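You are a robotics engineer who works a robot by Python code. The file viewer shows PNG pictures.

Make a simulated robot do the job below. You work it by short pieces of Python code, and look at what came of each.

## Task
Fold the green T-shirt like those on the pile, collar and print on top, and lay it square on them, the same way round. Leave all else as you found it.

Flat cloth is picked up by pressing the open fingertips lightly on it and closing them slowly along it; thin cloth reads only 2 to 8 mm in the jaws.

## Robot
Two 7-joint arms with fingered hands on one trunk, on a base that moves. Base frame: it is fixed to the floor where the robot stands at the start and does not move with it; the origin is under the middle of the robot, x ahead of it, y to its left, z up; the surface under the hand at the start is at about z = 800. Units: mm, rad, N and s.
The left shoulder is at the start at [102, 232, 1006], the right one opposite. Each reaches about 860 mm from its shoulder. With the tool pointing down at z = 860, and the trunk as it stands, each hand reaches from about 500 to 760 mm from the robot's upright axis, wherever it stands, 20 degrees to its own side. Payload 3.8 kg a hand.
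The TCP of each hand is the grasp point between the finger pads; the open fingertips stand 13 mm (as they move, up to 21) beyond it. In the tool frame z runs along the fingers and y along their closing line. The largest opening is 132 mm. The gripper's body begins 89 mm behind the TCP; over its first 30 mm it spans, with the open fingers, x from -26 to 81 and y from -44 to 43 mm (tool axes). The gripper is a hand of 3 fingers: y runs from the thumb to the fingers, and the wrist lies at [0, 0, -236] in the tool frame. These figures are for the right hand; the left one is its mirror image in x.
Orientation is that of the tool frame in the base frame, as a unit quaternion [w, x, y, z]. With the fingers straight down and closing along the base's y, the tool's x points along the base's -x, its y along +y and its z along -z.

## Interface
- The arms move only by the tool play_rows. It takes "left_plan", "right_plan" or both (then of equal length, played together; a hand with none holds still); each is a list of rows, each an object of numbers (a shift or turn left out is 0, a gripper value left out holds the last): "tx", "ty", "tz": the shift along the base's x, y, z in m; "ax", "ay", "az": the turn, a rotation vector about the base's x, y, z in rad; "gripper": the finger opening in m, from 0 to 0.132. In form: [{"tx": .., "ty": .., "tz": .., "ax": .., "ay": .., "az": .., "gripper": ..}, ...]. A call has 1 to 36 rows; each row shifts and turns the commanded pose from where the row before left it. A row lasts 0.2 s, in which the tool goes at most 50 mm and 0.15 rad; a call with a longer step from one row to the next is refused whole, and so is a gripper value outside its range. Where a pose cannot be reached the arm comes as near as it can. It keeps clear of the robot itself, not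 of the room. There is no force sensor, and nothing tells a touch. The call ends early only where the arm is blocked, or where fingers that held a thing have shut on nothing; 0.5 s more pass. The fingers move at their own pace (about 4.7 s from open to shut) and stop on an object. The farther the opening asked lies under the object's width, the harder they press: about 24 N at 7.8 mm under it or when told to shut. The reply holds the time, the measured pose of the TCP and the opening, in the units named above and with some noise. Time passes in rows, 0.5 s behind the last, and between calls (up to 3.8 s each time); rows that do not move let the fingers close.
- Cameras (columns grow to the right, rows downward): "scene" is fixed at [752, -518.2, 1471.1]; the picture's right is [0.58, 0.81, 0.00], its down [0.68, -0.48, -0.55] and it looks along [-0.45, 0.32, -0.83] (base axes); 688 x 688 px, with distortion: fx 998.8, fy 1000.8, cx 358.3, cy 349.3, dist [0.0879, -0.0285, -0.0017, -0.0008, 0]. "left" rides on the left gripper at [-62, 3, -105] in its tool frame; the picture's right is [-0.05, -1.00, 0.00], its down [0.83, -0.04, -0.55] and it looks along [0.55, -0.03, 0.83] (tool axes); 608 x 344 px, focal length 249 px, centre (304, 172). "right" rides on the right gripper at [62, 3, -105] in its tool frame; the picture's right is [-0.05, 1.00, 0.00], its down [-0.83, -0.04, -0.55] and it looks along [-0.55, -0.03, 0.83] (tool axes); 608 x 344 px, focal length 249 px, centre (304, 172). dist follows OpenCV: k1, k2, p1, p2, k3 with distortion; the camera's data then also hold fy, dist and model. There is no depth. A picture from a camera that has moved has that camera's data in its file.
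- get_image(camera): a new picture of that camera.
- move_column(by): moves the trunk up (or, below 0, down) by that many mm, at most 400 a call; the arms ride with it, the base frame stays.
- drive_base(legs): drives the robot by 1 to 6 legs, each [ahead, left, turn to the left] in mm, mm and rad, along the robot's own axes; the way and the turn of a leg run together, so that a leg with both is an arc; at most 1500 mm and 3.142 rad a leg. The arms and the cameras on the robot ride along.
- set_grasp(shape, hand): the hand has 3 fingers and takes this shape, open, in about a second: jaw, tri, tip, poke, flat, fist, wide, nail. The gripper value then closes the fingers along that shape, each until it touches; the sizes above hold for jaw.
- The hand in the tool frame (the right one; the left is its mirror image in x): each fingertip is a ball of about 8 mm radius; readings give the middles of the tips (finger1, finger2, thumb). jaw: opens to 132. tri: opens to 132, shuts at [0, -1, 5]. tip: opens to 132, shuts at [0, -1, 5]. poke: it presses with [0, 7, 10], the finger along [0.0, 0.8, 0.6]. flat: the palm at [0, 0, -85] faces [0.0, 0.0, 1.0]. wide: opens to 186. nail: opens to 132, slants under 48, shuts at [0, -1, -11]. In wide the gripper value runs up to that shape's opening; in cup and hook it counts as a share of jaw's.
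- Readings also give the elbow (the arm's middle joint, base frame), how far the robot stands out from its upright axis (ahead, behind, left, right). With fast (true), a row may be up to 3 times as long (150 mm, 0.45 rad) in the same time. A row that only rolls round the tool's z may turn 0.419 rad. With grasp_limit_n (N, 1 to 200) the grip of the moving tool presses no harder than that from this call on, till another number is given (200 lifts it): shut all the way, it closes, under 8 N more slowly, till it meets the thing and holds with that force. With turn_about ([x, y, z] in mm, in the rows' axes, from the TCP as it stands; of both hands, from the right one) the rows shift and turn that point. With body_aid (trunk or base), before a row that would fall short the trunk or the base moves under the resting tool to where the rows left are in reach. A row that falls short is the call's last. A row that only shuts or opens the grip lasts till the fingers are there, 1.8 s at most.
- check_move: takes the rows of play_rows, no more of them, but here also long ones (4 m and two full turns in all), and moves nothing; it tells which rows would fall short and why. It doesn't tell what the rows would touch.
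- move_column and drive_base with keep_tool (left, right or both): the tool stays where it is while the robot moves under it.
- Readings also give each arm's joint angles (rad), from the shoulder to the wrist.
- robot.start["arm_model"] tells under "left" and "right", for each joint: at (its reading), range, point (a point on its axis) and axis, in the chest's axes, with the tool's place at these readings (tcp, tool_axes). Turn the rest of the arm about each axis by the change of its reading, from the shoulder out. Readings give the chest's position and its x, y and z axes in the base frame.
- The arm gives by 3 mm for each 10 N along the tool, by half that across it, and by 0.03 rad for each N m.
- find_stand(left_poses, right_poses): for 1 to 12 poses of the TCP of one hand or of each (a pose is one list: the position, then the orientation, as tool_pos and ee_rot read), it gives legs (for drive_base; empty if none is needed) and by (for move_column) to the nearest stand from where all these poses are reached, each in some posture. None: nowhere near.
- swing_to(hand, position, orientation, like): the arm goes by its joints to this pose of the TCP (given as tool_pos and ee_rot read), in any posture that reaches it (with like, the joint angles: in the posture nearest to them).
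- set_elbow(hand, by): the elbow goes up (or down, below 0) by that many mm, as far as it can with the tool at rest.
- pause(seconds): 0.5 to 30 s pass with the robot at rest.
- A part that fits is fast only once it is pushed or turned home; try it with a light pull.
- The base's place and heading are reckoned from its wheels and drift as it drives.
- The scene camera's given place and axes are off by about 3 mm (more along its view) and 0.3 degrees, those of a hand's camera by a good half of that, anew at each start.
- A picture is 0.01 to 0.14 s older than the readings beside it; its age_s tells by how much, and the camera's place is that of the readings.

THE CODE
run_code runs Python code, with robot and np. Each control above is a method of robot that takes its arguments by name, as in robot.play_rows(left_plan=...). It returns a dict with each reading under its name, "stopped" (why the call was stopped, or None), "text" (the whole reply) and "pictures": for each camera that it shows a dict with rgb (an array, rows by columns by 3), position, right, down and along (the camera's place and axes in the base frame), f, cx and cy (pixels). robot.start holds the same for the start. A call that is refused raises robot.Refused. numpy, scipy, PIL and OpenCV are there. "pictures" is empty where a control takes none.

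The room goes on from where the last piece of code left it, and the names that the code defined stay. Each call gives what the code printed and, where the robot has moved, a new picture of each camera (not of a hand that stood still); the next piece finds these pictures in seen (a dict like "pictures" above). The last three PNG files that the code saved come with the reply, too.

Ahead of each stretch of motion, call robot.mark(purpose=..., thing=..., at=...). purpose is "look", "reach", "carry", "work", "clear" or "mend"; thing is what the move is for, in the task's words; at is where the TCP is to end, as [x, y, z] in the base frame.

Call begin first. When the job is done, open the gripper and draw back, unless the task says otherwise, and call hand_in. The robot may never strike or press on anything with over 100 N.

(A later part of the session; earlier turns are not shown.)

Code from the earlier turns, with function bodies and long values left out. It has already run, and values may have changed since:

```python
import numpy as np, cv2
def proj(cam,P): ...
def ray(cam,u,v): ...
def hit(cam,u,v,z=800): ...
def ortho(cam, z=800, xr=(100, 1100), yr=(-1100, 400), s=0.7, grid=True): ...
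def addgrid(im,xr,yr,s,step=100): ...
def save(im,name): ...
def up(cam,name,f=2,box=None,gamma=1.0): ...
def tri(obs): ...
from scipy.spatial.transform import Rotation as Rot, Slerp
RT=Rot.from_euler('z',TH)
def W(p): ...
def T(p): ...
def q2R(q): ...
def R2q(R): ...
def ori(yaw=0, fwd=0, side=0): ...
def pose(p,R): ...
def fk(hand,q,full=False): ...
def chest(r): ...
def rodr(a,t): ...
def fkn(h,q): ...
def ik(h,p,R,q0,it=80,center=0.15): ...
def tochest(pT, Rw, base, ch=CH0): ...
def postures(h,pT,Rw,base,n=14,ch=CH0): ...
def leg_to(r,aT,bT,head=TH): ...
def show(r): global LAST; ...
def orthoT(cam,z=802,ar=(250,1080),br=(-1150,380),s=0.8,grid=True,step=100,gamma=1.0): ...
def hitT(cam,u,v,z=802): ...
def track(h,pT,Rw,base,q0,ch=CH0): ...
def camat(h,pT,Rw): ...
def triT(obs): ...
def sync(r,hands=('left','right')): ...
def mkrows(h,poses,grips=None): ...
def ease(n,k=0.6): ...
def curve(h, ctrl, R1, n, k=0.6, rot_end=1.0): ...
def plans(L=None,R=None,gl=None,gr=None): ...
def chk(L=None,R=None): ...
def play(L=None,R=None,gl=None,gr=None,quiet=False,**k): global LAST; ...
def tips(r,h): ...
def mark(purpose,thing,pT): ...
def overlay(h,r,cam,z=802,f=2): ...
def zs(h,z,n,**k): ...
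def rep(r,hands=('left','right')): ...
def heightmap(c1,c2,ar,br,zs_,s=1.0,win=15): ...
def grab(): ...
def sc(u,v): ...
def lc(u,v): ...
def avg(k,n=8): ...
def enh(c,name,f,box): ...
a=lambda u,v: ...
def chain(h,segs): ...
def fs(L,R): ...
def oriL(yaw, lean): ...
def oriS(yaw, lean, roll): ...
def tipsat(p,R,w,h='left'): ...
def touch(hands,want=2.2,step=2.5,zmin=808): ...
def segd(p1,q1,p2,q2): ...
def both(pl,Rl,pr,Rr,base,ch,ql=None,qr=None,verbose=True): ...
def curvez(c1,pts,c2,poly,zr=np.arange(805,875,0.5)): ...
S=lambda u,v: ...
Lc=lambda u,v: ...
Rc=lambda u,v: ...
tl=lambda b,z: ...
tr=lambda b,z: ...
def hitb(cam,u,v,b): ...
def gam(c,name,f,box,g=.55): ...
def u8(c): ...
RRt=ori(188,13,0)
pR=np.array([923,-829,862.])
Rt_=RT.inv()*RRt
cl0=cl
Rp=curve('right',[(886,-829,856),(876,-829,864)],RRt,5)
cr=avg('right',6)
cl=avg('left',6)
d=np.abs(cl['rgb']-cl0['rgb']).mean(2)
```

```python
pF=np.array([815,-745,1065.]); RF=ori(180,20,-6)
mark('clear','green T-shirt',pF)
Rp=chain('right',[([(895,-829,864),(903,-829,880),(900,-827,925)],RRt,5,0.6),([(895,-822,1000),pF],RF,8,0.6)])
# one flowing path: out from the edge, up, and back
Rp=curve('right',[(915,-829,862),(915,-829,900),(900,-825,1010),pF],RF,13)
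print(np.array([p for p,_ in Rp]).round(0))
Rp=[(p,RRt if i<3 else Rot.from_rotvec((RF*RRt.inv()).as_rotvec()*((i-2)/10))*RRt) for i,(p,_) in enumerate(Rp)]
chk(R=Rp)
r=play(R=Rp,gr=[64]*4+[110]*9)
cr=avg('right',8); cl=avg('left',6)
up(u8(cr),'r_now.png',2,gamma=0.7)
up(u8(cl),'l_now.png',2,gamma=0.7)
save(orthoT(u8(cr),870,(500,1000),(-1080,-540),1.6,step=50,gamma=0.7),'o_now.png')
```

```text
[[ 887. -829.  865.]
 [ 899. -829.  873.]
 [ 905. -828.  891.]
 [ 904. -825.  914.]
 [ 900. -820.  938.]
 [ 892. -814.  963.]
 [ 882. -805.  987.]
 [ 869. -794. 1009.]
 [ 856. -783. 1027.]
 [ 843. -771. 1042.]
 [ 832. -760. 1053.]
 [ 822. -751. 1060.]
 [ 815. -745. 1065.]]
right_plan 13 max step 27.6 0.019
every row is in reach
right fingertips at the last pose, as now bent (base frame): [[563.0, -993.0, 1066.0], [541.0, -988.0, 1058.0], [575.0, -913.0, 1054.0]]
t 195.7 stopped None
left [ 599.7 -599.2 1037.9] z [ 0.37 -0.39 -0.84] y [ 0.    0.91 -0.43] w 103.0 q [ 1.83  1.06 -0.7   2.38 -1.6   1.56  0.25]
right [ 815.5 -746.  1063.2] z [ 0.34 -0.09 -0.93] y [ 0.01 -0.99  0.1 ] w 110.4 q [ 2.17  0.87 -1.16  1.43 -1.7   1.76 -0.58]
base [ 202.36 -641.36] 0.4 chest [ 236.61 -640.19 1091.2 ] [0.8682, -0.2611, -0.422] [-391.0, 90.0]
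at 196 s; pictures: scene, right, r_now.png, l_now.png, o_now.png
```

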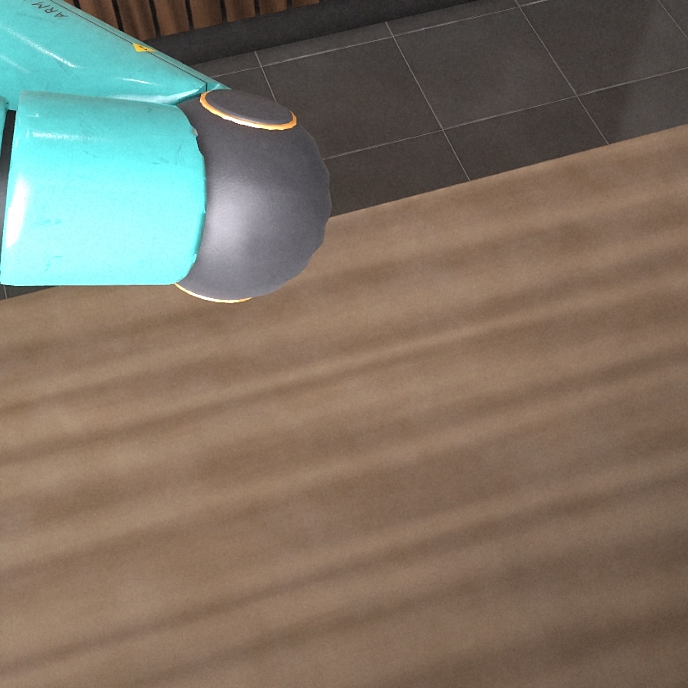

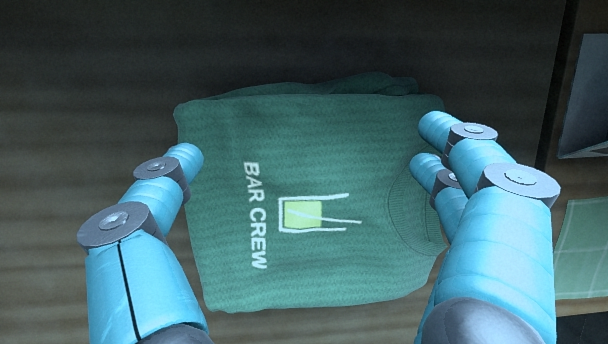

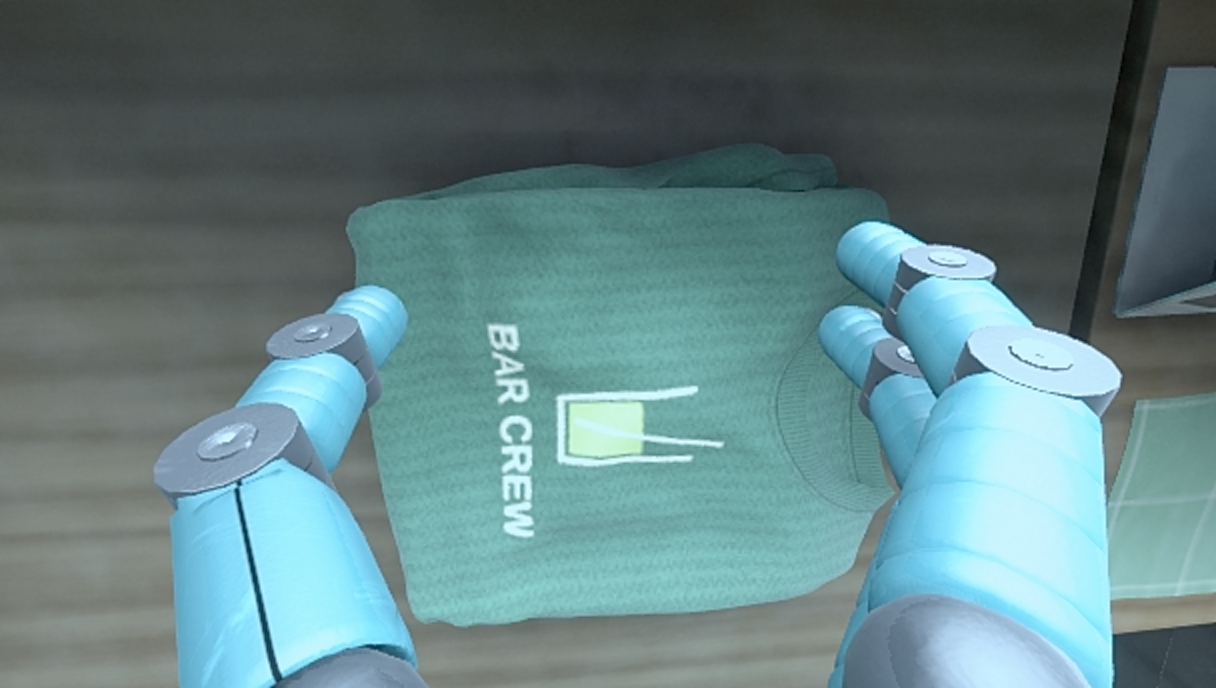

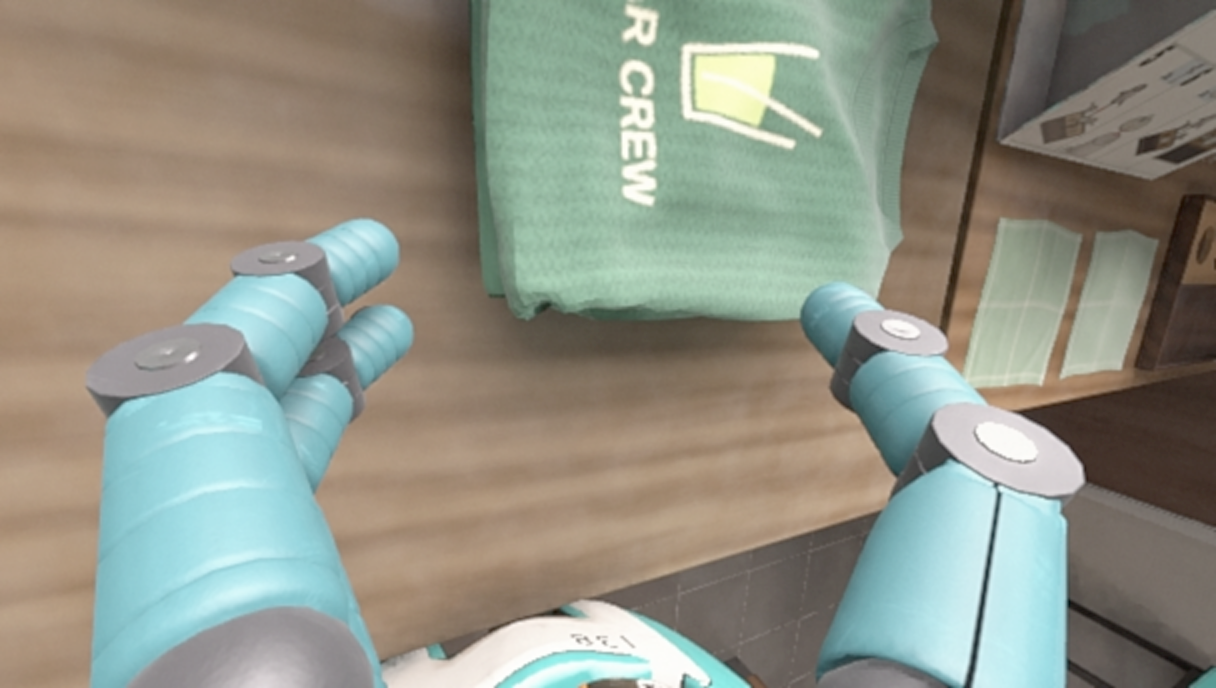

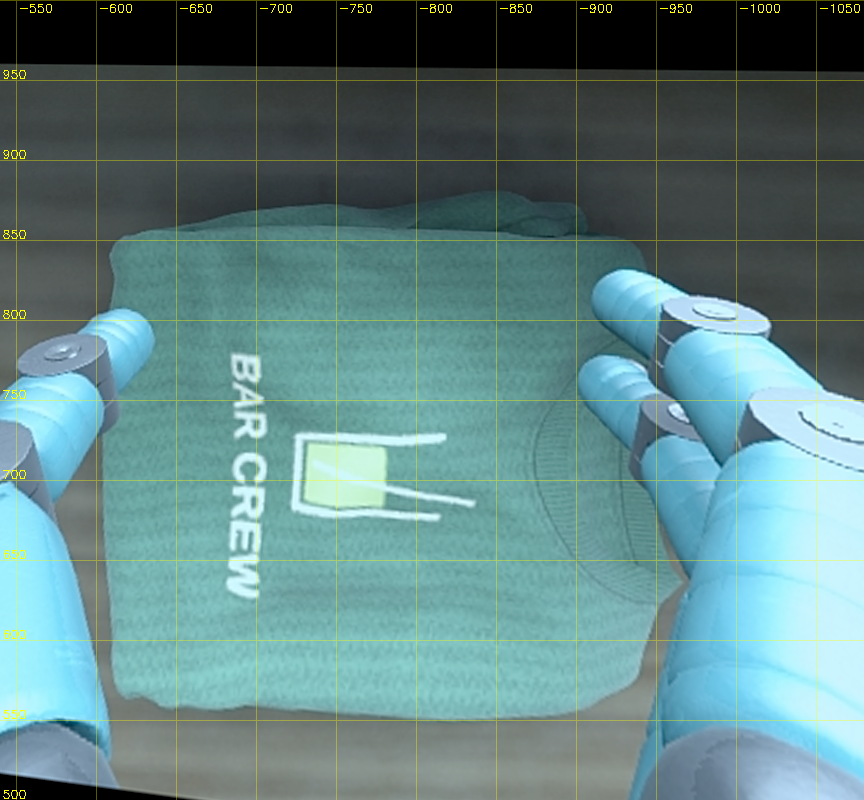

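```python
cl=avg('left',8); cr2=avg('right',8)
print('left cam',T(np.array(cl['position'])).round(0),'right cam',T(np.array(cr2['position'])).round(0))
print('change since last picture',np.abs(cr2['rgb']-cr['rgb']).mean().round(2))
for z in (865,880):
    print('z',z,'near edge from left cam',[hitT(cl,u/2,v/2,z).round(0)[:2] for u,v in ((525,319),(600,318),(700,320),(790,321))])
    print('z',z,'near edge from right cam',[hitT(cr2,u/2,v/2,z).round(0)[:2] for u,v in ((420,622),(520,622),(620,616),(760,603))])
print('pile corner',hitT(cl,487/2,294/2,850).round(0),hitT(cl,487/2,294/2,820).round(0))
save(orthoT(u8(cl),872,(500,900),(-1050,-540),1.6,step=50,gamma=0.8),'o_left.png')
```

```text
left cam [ 618. -546. 1146.] right cam [ 837. -737. 1182.]
change since last picture 2.02
z 865 near edge from left cam [array([ 571., -632.]), array([ 571., -681.]), array([ 567., -759.]), array([ 564., -846.])]
z 865 near edge from right cam [array([ 560., -614.]), array([ 552., -686.]), array([ 548., -761.]), array([ 547., -870.])]
z 880 near edge from left cam [array([ 574., -628.]), array([ 573., -674.]), array([ 570., -748.]), array([ 567., -830.])]
z 880 near edge from right cam [array([ 573., -620.]), array([ 565., -688.]), array([ 562., -760.]), array([ 561., -863.])]
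pile corner [ 584. -613.  850.] [ 581. -620.  820.]
at 196 s; pictures: o_left.png
```

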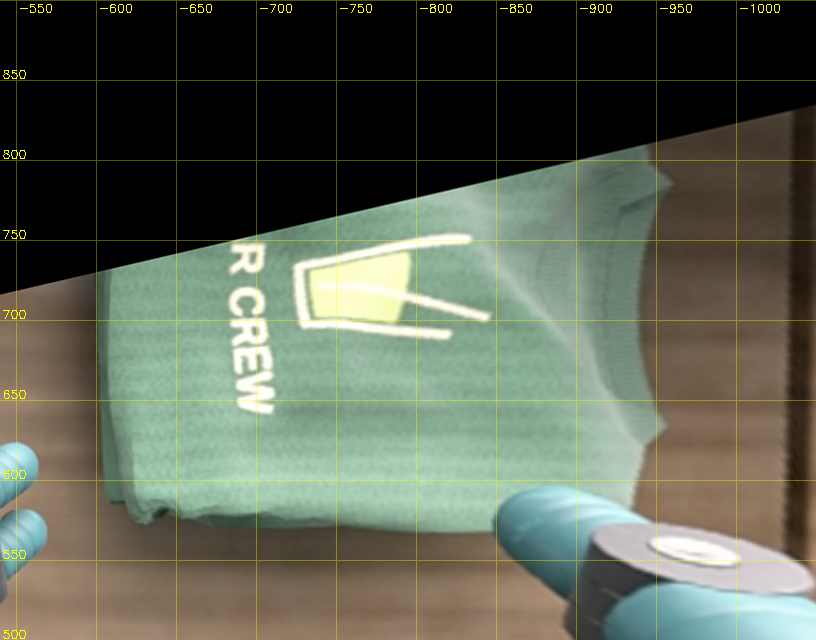

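Request:
hand_in()

```text
Handed in.
```

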